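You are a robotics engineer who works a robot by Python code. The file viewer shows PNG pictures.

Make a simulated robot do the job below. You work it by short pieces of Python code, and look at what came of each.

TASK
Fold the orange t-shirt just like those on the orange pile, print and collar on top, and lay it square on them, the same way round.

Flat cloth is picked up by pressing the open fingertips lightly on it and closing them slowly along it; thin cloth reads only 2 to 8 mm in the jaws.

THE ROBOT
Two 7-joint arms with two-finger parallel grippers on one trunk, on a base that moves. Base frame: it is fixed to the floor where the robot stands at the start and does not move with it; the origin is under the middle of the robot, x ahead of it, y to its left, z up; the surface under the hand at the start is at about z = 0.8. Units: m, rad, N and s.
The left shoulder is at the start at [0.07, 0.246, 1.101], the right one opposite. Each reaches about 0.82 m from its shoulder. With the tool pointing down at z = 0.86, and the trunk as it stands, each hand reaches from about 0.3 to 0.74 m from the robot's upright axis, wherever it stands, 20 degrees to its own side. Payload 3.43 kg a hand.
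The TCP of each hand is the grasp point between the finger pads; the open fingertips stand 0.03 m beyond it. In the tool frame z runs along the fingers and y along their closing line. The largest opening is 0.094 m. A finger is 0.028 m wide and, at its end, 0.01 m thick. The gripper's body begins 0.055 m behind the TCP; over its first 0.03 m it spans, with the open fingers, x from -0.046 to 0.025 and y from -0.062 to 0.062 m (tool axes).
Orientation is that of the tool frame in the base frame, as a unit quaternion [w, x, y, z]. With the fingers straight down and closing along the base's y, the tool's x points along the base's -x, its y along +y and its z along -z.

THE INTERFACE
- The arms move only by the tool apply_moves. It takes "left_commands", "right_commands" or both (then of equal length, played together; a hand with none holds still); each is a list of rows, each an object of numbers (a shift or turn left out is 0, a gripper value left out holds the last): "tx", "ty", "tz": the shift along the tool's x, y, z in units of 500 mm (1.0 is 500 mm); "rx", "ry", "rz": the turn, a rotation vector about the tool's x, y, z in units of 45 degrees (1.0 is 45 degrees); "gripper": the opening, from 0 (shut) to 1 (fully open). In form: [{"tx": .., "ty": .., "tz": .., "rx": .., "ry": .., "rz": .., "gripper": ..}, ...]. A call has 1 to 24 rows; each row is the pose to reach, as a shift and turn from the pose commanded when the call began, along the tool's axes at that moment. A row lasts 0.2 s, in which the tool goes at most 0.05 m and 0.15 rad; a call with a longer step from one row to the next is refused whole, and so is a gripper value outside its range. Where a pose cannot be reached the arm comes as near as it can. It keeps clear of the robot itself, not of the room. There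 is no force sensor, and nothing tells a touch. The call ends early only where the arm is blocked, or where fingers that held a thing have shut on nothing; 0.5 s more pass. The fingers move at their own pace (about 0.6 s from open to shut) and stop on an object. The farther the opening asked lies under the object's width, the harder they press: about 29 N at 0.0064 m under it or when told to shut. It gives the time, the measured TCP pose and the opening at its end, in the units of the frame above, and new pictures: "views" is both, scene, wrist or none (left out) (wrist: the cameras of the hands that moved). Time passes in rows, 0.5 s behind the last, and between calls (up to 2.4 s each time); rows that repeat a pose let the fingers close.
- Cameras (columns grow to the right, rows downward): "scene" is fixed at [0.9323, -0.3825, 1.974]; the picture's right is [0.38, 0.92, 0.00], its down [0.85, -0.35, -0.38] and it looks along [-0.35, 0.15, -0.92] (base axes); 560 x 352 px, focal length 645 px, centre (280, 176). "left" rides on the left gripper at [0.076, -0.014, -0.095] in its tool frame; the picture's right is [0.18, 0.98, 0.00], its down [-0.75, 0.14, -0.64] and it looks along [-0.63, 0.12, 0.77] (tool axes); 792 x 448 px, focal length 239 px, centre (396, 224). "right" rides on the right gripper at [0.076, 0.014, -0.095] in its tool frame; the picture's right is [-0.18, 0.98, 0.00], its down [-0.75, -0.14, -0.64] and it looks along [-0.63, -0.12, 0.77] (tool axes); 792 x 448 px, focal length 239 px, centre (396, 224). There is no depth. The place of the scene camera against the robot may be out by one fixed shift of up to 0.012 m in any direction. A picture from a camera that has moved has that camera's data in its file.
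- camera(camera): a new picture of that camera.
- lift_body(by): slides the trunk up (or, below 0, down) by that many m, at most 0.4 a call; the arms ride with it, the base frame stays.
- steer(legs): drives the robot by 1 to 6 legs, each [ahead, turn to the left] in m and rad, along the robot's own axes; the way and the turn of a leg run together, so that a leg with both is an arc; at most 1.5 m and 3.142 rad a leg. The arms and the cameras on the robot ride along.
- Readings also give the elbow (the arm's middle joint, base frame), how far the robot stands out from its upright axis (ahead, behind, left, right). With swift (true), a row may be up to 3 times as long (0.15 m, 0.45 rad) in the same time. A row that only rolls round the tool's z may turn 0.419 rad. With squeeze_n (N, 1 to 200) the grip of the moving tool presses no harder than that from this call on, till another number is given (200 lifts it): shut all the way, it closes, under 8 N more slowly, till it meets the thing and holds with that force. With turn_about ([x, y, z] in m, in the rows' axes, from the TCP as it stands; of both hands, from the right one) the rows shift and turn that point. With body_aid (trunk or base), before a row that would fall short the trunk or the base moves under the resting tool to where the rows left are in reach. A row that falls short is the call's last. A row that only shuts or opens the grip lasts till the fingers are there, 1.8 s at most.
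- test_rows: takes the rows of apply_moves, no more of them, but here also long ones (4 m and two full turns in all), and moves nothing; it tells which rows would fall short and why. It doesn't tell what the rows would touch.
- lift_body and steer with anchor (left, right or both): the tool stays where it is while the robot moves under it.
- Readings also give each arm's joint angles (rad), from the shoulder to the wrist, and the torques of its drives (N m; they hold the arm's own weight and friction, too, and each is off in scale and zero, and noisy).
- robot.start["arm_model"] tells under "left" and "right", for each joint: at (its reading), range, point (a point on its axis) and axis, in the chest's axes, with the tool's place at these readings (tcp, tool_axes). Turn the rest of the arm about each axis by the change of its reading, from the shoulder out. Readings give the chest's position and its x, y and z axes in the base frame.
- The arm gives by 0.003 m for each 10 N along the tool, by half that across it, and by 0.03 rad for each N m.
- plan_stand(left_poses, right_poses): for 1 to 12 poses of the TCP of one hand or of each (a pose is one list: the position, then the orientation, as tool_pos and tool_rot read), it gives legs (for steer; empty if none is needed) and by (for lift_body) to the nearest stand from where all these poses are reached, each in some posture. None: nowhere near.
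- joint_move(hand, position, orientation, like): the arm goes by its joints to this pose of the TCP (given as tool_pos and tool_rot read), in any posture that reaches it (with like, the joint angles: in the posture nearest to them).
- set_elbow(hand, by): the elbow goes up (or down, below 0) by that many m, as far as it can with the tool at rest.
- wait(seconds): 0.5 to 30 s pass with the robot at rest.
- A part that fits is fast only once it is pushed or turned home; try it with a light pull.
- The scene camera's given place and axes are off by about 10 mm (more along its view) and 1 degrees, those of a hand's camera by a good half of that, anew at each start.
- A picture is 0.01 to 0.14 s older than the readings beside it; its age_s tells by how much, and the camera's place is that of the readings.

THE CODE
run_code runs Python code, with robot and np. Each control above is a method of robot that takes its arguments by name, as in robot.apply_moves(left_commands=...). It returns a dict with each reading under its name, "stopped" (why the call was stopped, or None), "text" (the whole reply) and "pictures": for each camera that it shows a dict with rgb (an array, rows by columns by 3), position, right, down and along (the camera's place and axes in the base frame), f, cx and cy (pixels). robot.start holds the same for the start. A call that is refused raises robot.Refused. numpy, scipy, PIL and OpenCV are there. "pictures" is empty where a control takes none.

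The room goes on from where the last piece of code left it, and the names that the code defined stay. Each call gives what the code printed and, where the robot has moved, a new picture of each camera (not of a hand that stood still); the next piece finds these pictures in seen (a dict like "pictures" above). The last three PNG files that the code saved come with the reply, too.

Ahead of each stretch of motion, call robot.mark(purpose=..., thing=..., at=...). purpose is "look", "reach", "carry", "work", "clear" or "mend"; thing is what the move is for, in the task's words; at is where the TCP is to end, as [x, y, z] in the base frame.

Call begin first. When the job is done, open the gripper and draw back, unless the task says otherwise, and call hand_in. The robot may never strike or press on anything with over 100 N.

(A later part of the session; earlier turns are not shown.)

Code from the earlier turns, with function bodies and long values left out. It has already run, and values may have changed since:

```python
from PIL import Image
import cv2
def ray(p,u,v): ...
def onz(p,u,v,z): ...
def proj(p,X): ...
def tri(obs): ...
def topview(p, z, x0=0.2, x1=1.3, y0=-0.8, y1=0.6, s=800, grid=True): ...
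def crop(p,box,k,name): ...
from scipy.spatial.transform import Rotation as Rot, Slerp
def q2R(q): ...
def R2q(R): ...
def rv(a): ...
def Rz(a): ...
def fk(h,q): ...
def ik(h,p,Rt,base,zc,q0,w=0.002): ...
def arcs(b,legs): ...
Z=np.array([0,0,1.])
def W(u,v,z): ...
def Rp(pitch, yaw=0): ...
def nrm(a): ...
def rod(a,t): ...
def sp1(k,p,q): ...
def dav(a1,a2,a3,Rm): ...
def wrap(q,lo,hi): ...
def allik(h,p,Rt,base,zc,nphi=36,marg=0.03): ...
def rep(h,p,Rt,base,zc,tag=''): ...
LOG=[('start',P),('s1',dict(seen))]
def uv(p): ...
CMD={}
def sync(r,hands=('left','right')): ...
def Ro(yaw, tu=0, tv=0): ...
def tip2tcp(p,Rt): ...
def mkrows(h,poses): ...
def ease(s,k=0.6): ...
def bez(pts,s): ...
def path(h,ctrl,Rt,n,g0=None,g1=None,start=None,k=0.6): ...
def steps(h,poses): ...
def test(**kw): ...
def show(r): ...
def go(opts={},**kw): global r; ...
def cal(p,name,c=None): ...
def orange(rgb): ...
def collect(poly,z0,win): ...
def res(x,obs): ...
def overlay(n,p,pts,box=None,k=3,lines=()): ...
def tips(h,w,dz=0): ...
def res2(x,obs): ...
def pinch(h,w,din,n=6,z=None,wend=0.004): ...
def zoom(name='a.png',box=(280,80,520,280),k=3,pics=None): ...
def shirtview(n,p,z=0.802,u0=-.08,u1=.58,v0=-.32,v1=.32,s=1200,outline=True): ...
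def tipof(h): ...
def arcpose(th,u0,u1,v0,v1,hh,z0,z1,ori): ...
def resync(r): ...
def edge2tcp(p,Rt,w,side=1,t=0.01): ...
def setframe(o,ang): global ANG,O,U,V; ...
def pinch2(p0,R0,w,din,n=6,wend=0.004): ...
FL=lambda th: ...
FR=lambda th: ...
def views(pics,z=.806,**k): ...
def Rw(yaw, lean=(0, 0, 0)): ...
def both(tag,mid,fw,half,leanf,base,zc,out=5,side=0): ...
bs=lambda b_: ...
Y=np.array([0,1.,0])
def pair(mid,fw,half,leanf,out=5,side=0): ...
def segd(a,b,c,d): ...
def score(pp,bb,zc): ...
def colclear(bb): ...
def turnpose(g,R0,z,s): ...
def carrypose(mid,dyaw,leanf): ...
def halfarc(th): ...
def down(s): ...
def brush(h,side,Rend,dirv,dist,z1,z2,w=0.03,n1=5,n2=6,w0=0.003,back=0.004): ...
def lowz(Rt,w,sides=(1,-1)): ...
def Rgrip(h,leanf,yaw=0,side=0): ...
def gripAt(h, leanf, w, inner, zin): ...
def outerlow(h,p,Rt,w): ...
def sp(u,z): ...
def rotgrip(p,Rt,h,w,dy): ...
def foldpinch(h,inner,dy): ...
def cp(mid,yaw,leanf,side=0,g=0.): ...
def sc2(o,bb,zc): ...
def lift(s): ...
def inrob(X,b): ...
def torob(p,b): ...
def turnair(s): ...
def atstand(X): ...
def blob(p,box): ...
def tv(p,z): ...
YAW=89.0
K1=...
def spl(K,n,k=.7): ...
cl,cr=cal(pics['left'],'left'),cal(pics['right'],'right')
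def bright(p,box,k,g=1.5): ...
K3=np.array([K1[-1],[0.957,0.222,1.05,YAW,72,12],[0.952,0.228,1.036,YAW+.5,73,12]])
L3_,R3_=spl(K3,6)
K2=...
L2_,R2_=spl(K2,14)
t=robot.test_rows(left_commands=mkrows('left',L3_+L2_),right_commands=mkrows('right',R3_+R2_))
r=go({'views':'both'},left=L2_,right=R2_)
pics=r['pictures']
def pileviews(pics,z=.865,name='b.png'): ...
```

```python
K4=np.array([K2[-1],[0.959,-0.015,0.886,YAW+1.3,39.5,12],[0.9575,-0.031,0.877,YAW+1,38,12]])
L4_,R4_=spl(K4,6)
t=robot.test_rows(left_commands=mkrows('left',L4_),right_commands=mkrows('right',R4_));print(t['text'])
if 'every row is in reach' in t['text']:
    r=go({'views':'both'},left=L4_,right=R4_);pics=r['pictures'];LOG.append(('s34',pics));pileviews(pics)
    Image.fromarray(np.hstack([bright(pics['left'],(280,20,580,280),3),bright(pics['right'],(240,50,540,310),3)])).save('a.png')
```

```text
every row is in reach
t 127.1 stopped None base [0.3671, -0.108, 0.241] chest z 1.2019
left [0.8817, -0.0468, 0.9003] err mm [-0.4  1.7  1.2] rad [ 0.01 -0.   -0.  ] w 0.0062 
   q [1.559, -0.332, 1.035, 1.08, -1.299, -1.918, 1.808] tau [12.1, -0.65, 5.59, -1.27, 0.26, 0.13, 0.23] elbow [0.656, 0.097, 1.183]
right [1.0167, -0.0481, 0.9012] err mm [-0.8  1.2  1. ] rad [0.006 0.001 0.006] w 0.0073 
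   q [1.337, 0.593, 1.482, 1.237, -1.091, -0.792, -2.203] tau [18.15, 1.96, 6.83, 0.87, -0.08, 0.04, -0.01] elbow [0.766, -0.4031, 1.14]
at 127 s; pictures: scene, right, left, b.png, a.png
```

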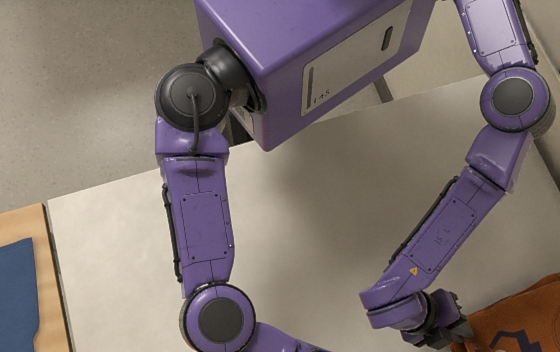

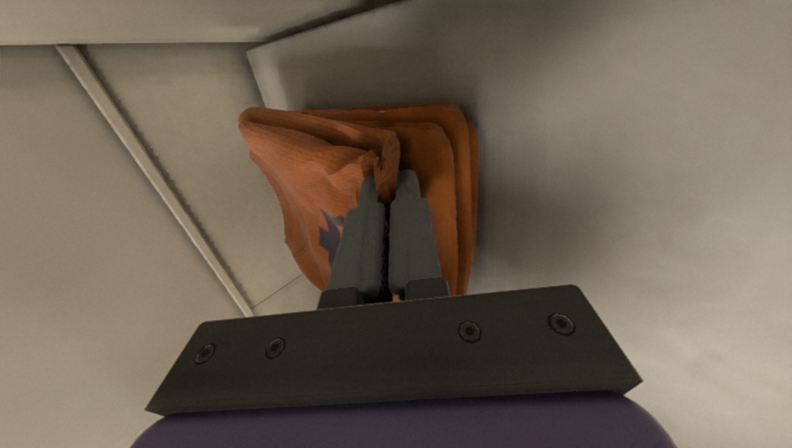

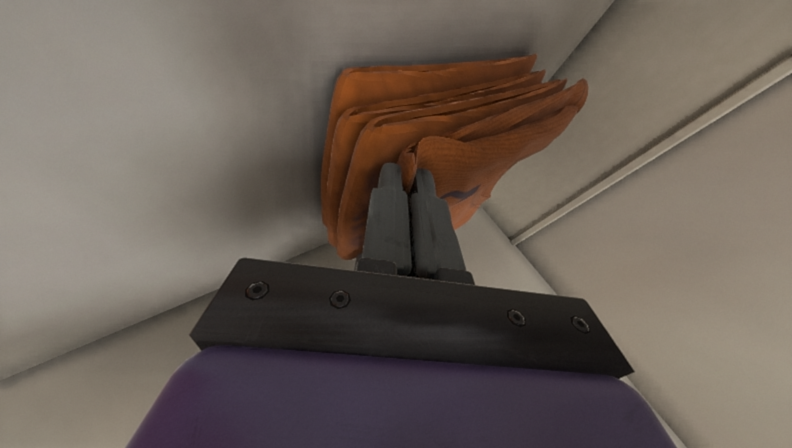

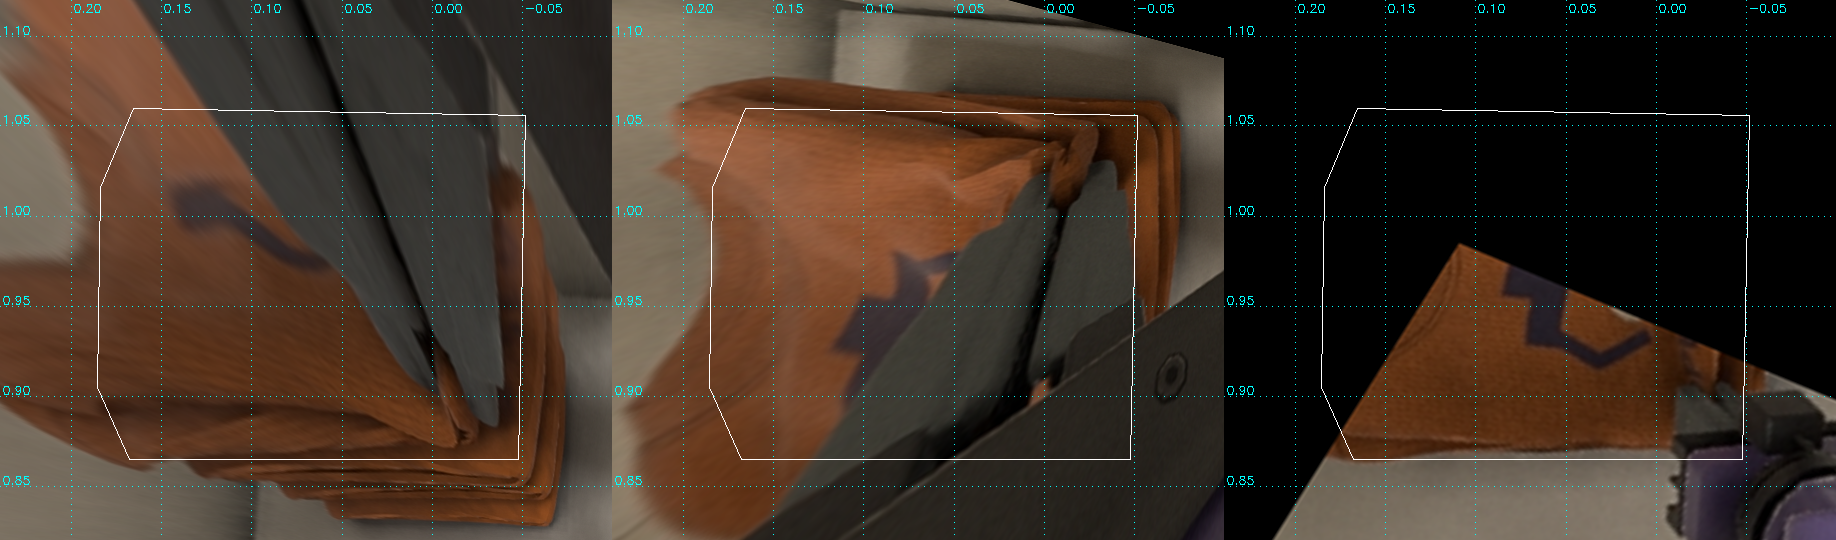

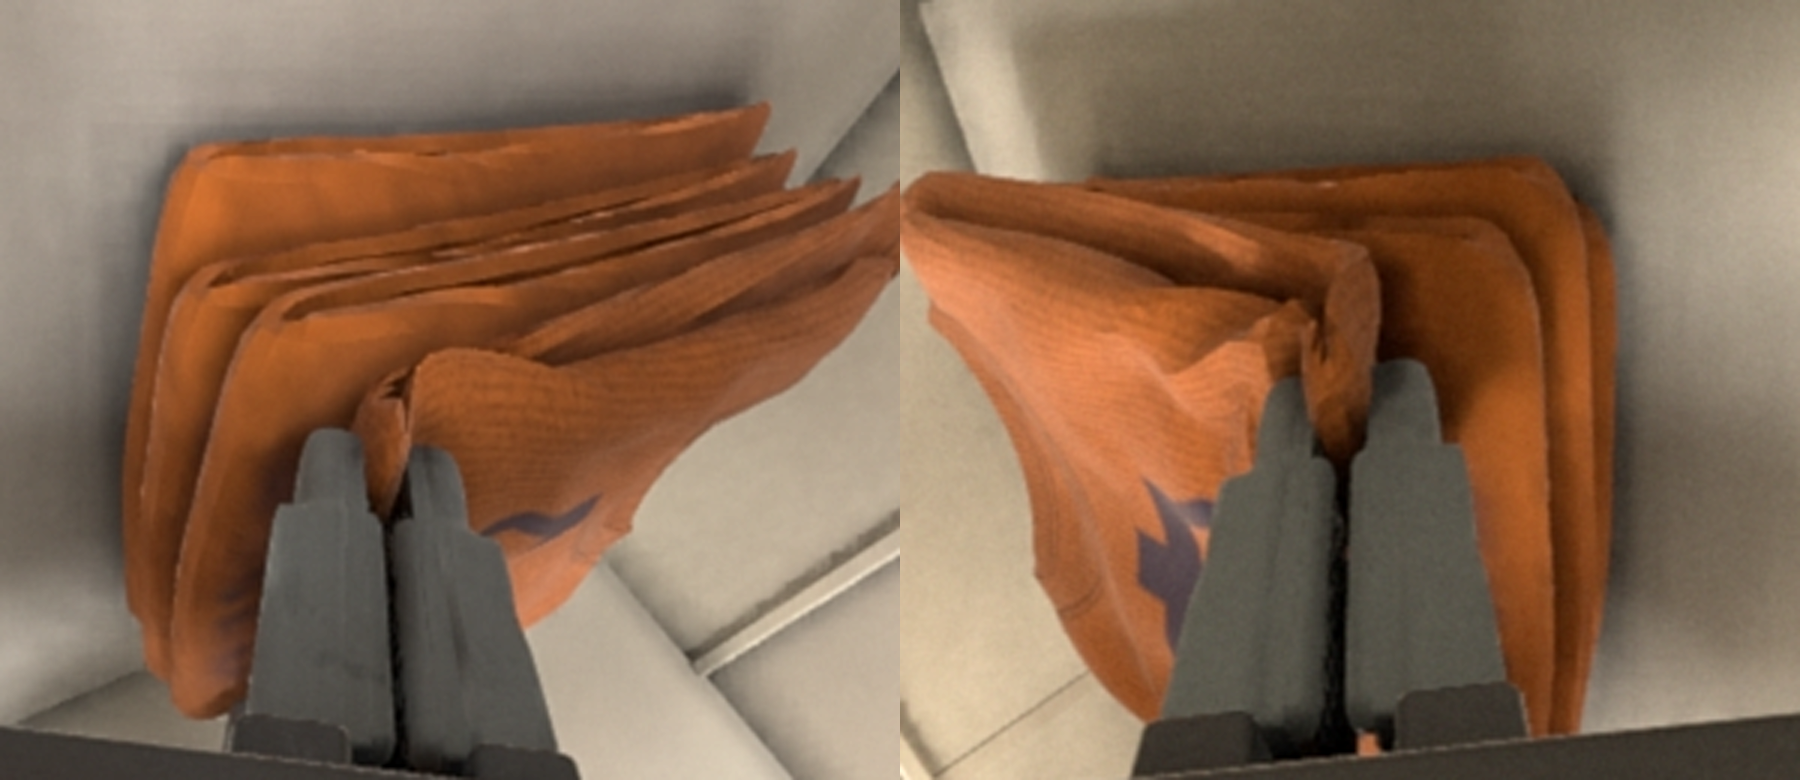

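```python
e=cp(K4[-1][:3],YAW+1,14,7)
def release(h,side):
    p0,R0=CMD[h];Rend=e[h][1];e0=p0+R0@np.array([0,side*0.0033,0.03]);a=Rot.from_matrix(Rend@R0.T).as_rotvec();out=[];n1=5;w=0.03
    ws=[0.0066+(w-0.0066)*i/n1 for i in range(n1+1)]
    for i in range(1,n1+1):
        s=i/n1;Rt=rv(a*s)@R0;ee=e0+Y*0.004*s+Z*(0.003*np.sin(np.pi*s*.8)+0.001)
        out.append((ee-Rt@np.array([0,side*ws[i]/2,0.03]),Rt,None if i==1 else max(ws[i-1],0.013)))
    p1=out[-1][0]
    for i in range(1,7): out.append((p1-Y*0.052*i/6-Z*0.003*min(1,i/3),Rend,w))
    p2=out[-1][0]
    out+=[(p2-Y*.010+Z*.008,Rend,w),(p2-Y*.02+Z*.03,Rend,0.04),(p2-Y*.025+Z*.06,Rend,0.055),(p2-Y*.027+Z*.08,Rend,0.07)]
    return out
PL=release('left',1);PR=release('right',-1)
print([round(p[2]+lowz(R_,w_ or .0066),4) for p,R_,w_ in PL]);print([round(p[2]+lowz(R_,w_ or .0066),4) for p,R_,w_ in PR])
print('cam x',max((p+R_@[.105,.014,-.095])[0] for p,R_,_ in PR),steps('left',PL))
t=robot.test_rows(left_commands=mkrows('left',PL),right_commands=mkrows('right',PR));print(t['text'])
```

```text
[np.float64(0.8679), np.float64(0.8678), np.float64(0.8686), np.float64(0.8691), np.float64(0.8698), np.float64(0.8682), np.float64(0.8672), np.float64(0.8662), np.float64(0.8662), np.float64(0.8662), np.float64(0.8662), np.float64(0.8742), np.float64(0.895), np.float64(0.9233), np.float64(0.9415)]
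[np.float64(0.8698), np.float64(0.8697), np.float64(0.8705), np.float64(0.871), np.float64(0.8716), np.float64(0.8701), np.float64(0.8691), np.float64(0.8681), np.float64(0.8681), np.float64(0.8681), np.float64(0.8681), np.float64(0.8761), np.float64(0.8968), np.float64(0.925), np.float64(0.9431)]
cam x 1.1166469938929684 (np.float64(0.03), 0.086)
every row is in reach
at 127 s; pictures: scene
```

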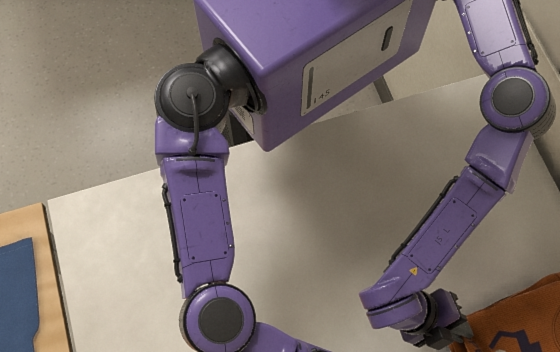

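```python
e=cp(K4[-1][:3],YAW+1,14,(9,11))
PL=release('left',1);PR=release('right',-1)
X_=np.array([1.,0,0])
for Pq in(PL,PR):
    for i,k in zip((-3,-2,-1),(.005,.015,.025)): Pq[i]=(Pq[i][0]-X_*k,Pq[i][1],Pq[i][2])
print('cam x',max((p+R_@[.105,.014,-.095])[0] for p,R_,_ in PR))
t=robot.test_rows(left_commands=mkrows('left',PL),right_commands=mkrows('right',PR));print(t['text'])
if 'every row is in reach' in t['text']:
    robot.mark(purpose='clear',thing='folded orange t-shirt on the orange pile',at=[float(a) for a in PL[-1][0].round(3)])
    r=go({'views':'both'},left=PL,right=PR);pics=r['pictures'];LOG.append(('s35',pics));pileviews(pics,.872)
```

```text
cam x 1.1070950135457291
every row is in reach
t 130.6 stopped None base [0.3671, -0.108, 0.241] chest z 1.2015
left [0.8594, -0.1244, 0.9827] err mm [ 0.2  0.7 -0.4] rad [-0.002  0.003  0.003] w 0.0703 
   q [1.689, -0.22, 1.326, 1.267, -1.183, -1.787, 1.841] tau [14.82, 1.86, 6.44, -2.07, -0.32, -0.39, 0.08] elbow [0.659, 0.126, 1.227]
right [0.9936, -0.1254, 0.984] err mm [ 0.4 -0.1  0.2] rad [-0.002 -0.     0.004] w 0.0697 
   q [1.691, 0.709, 1.304, 1.489, -1.101, -1.293, -1.775] tau [17.53, 0.11, 8.87, -0.71, 0.01, 0.23, 0.0] elbow [0.762, -0.434, 1.223]
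at 131 s; pictures: scene, right, left, b.png
```

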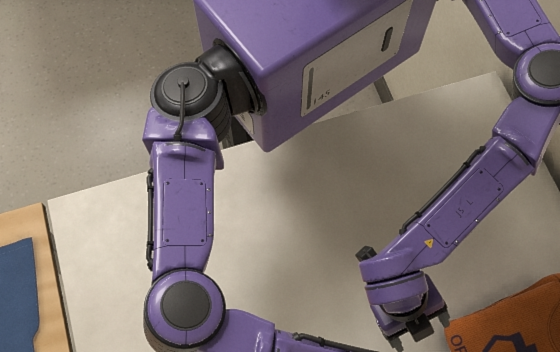

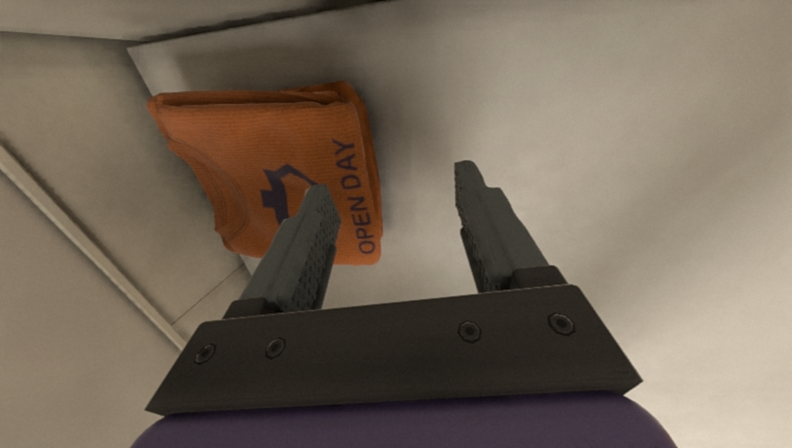

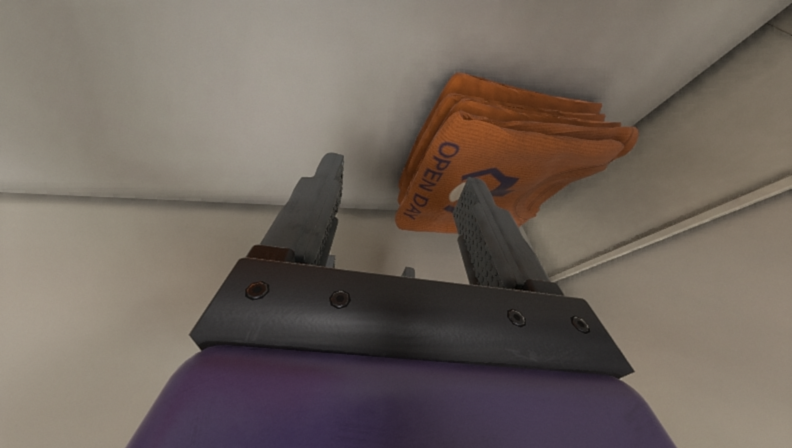

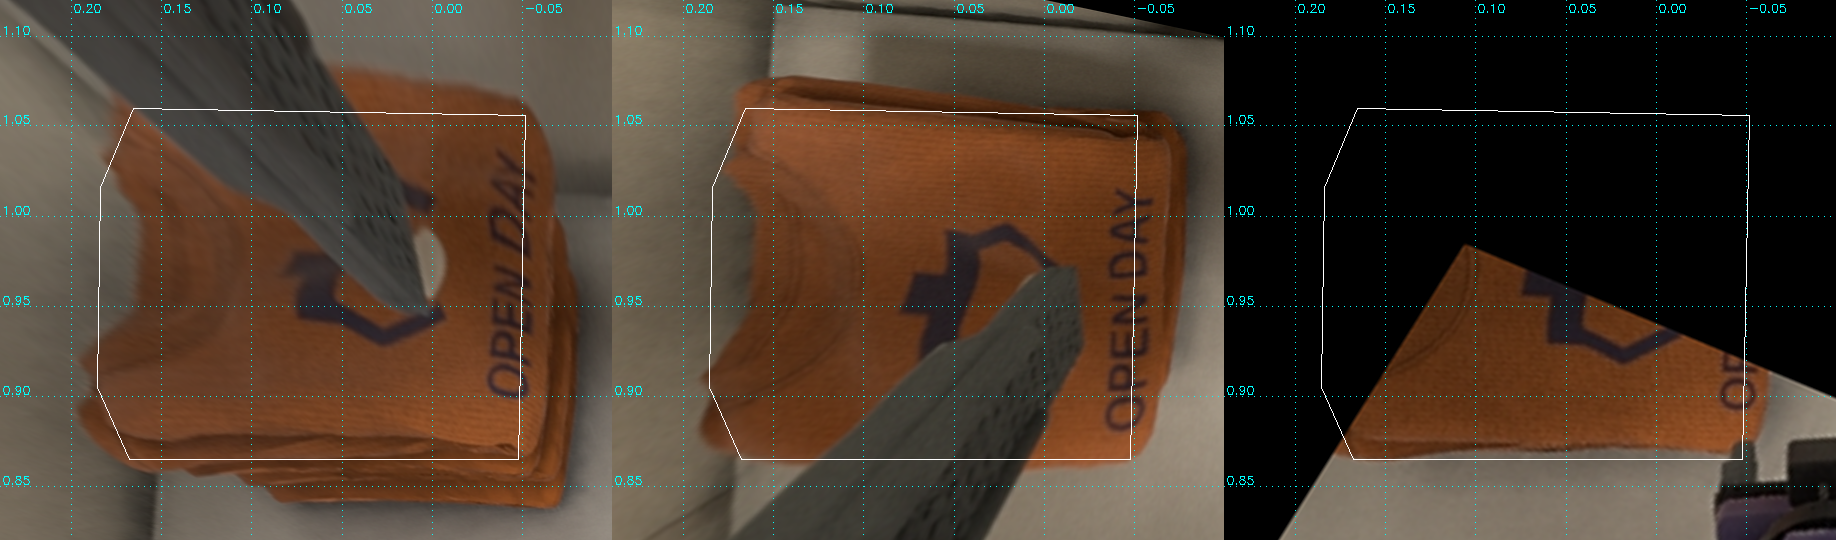

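```python
cl,cr,cs=[cal(pics[n],n) for n in('left','right','scene')]
Image.fromarray(bright(pics['left'],(385,55,655,245),6,1.3)).save('a.png');Image.fromarray(bright(pics['right'],(135,65,405,285),6,1.3)).save('b.png')
Image.fromarray(np.hstack([tv(p,.879) for p in(cl,cr,cs)])).save('c.png')
```

```text
at 131 s; pictures: a.png, b.png, c.png
```

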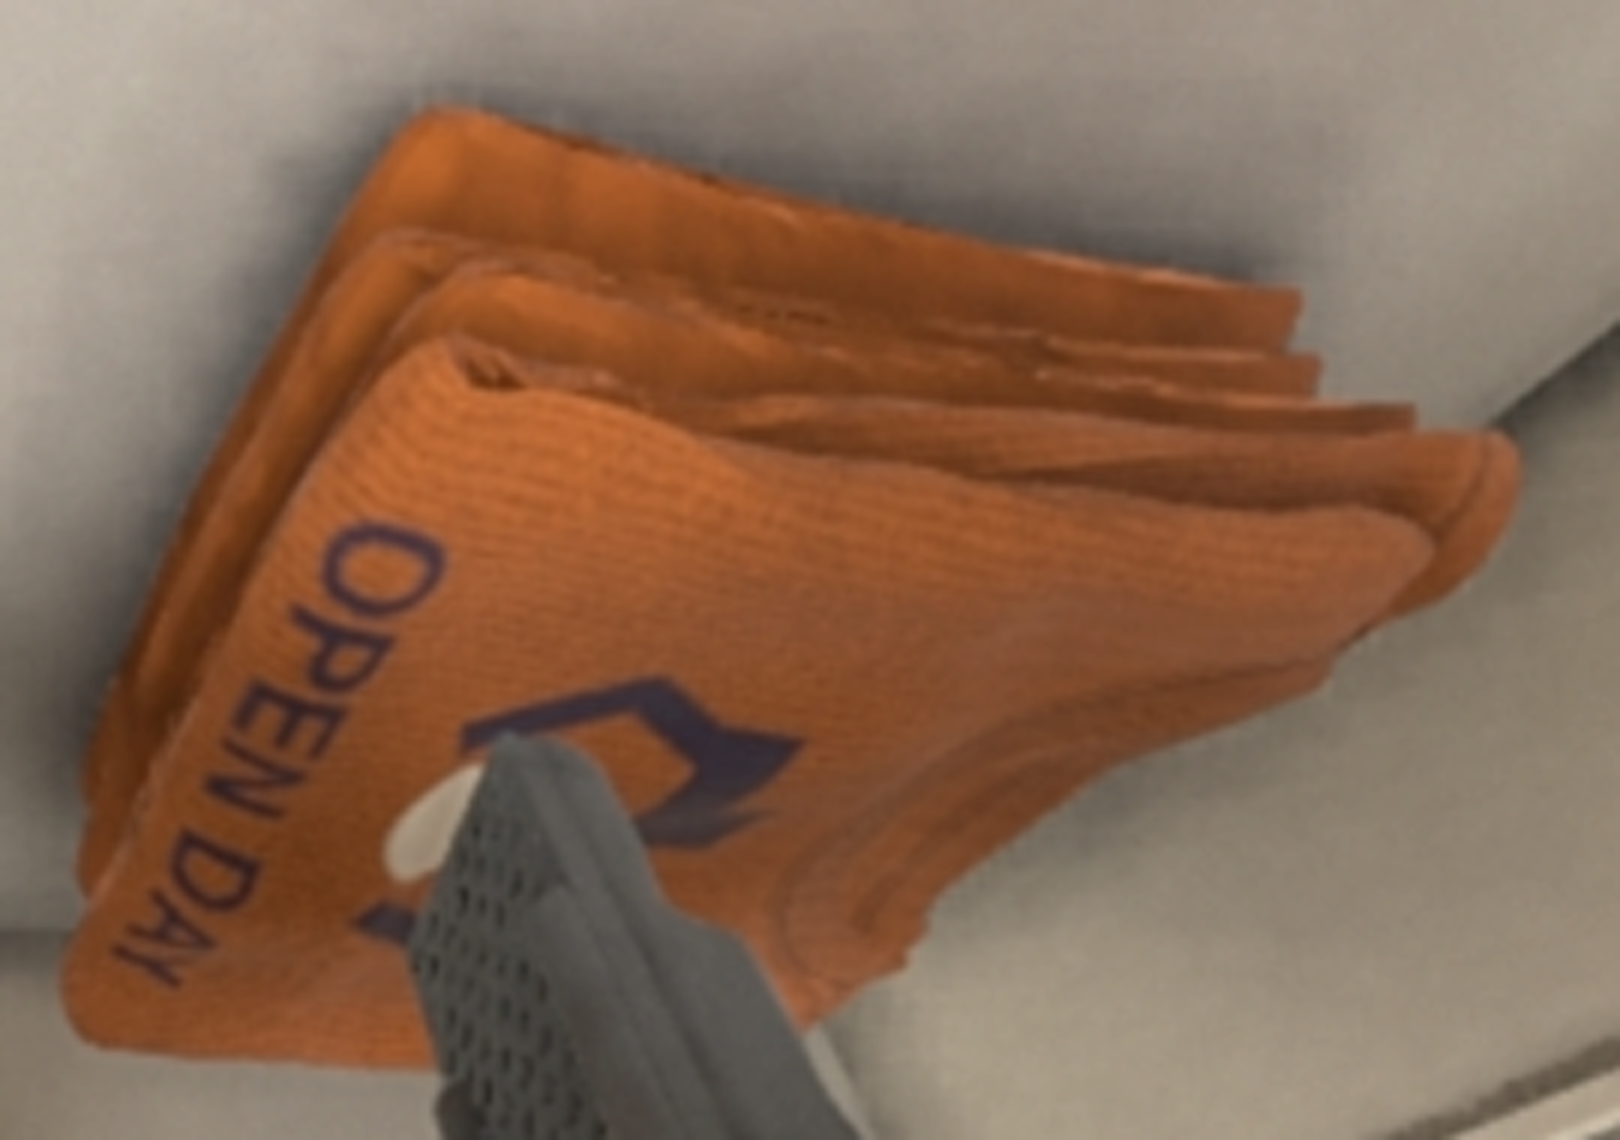

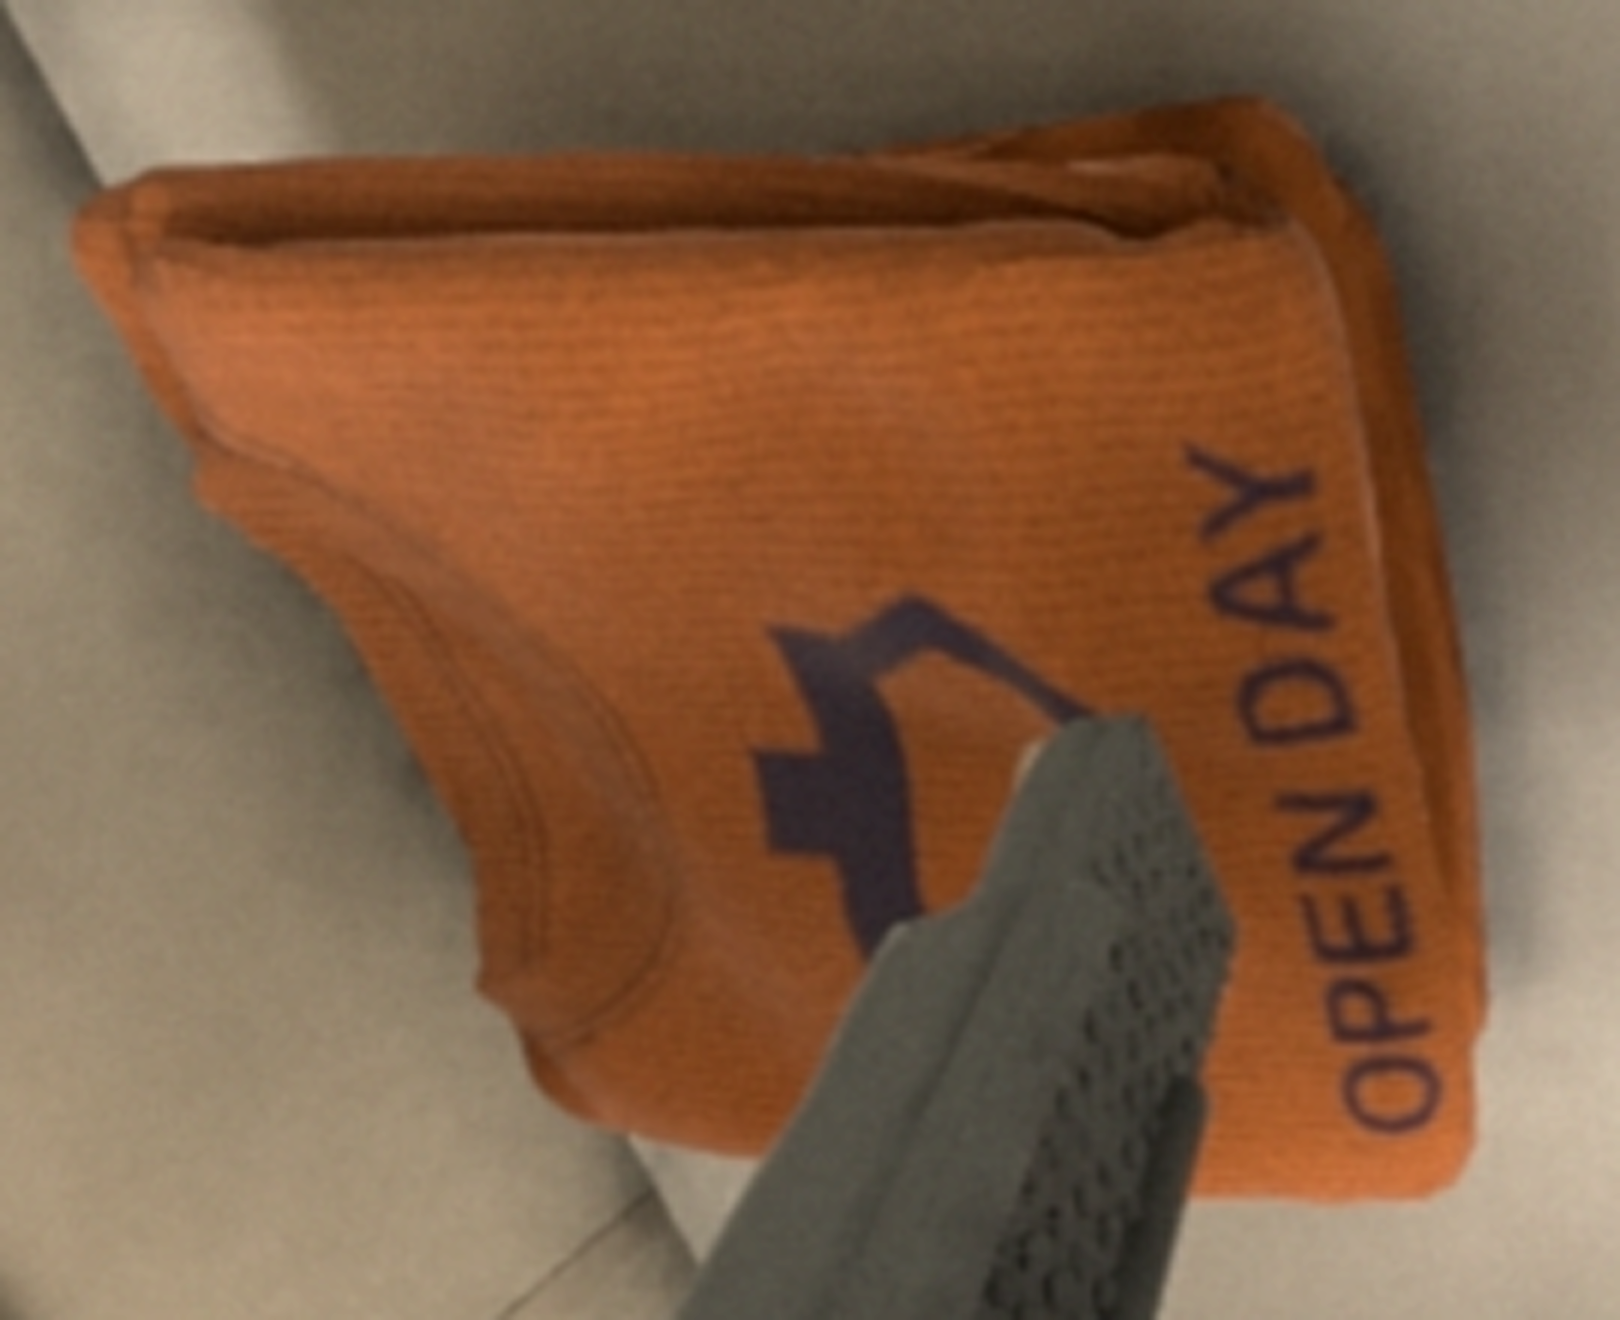

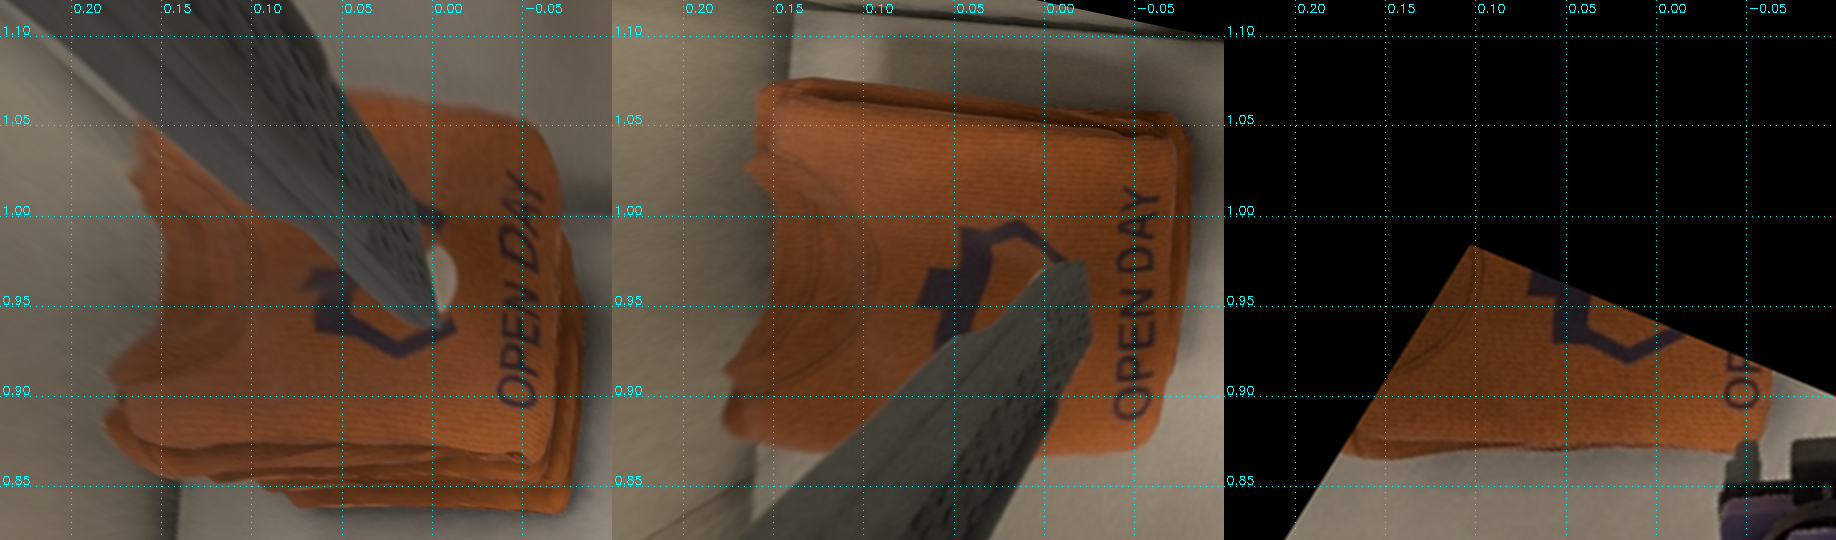

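```python
pL,RLc=CMD['left'];pR,RRc=CMD['right']
PL=path('left',[pL+[-0.13,0.01,0.08]],RLc,8,0.07,0.094);PR=path('right',[pR+[-0.11,-0.08,0.08]],RRc,8,0.07,0.094)
t=robot.test_rows(left_commands=mkrows('left',PL),right_commands=mkrows('right',PR));print(t['text'])
if 'every row is in reach' in t['text']:
    robot.mark(purpose='clear',thing='folded orange t-shirt on the orange pile',at=[float(a) for a in PL[-1][0].round(3)])
    r=go({'views':'both'},left=PL,right=PR);pics=r['pictures'];pileviews(pics,.877);print(r['stands out'])
```

```text
every row is in reach
t 132.7 stopped None base [0.3671, -0.108, 0.241] chest z 1.2021
left [0.7293, -0.1138, 1.0634] err mm [0.1 1.3 0.3] rad [-0.002  0.003 -0.001] w 0.0941 
   q [1.998, -0.061, 1.412, 1.812, -0.887, -1.88, 2.204] tau [12.03, 3.3, 6.25, -3.42, -0.21, -0.45, 0.02] elbow [0.637, 0.166, 1.317]
right [0.8831, -0.2049, 1.0634] err mm [-0.1  0.4 -0.4] rad [0.001 0.    0.   ] w 0.0938 
   q [1.958, 1.15, 1.271, 2.063, -1.018, -1.489, -1.564] tau [12.55, -2.54, 8.13, -1.09, -0.01, 0.2, -0.02] elbow [0.685, -0.542, 1.248]
[0.55, 0.27, 0.31, 0.57]
at 133 s; pictures: scene, right, left, b.png
```

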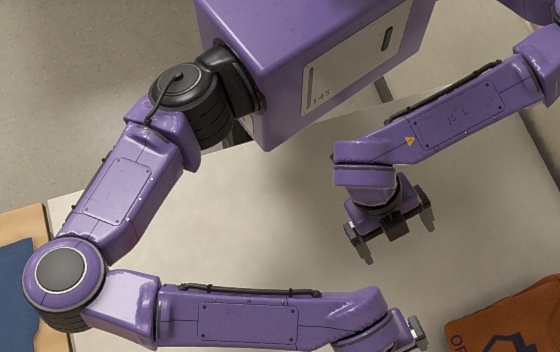

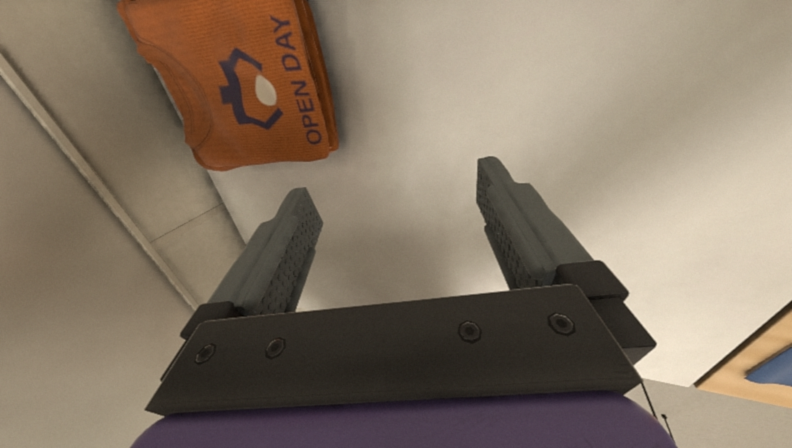

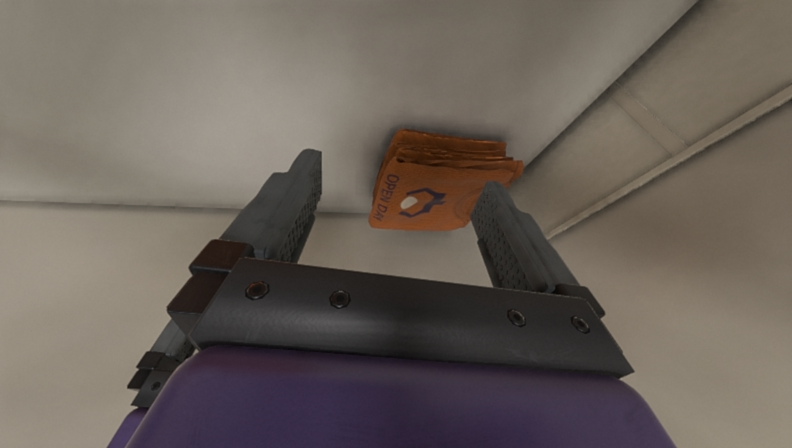

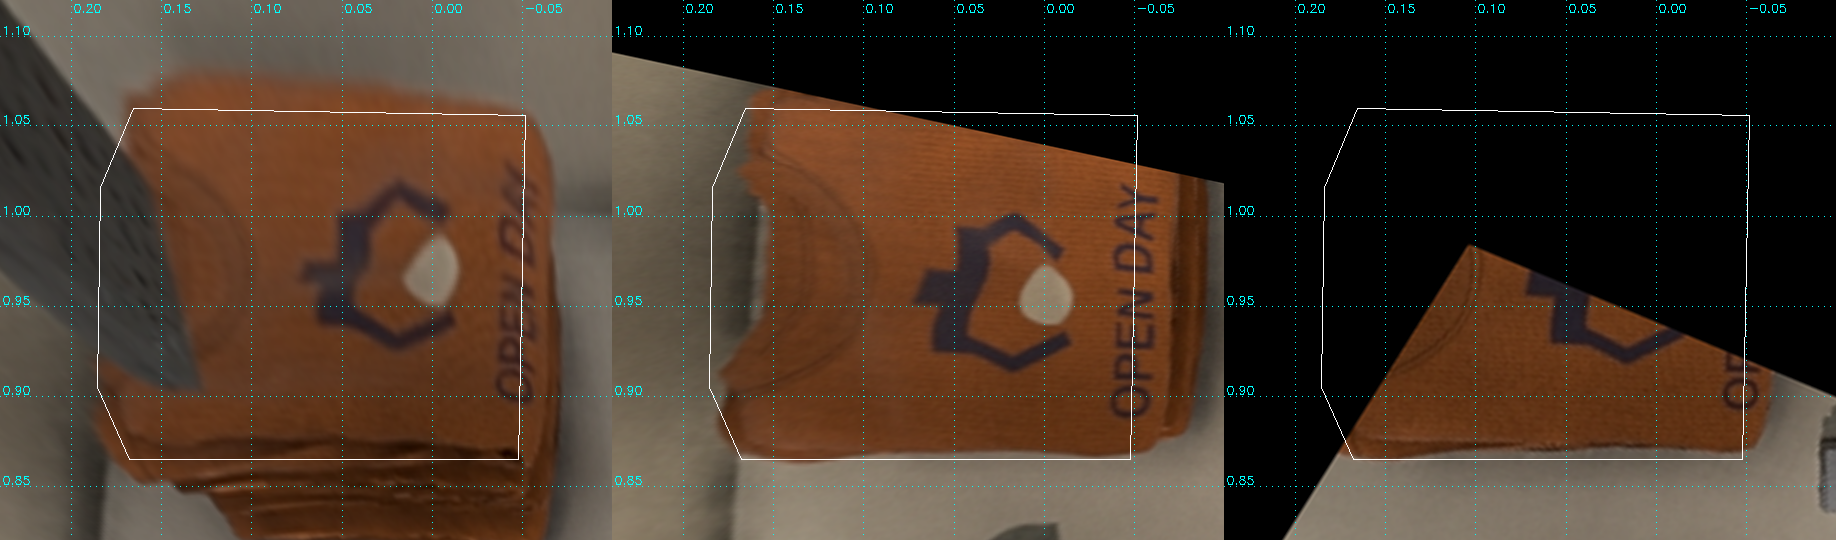

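Request:
hand_in()

```text
Handed in.
```

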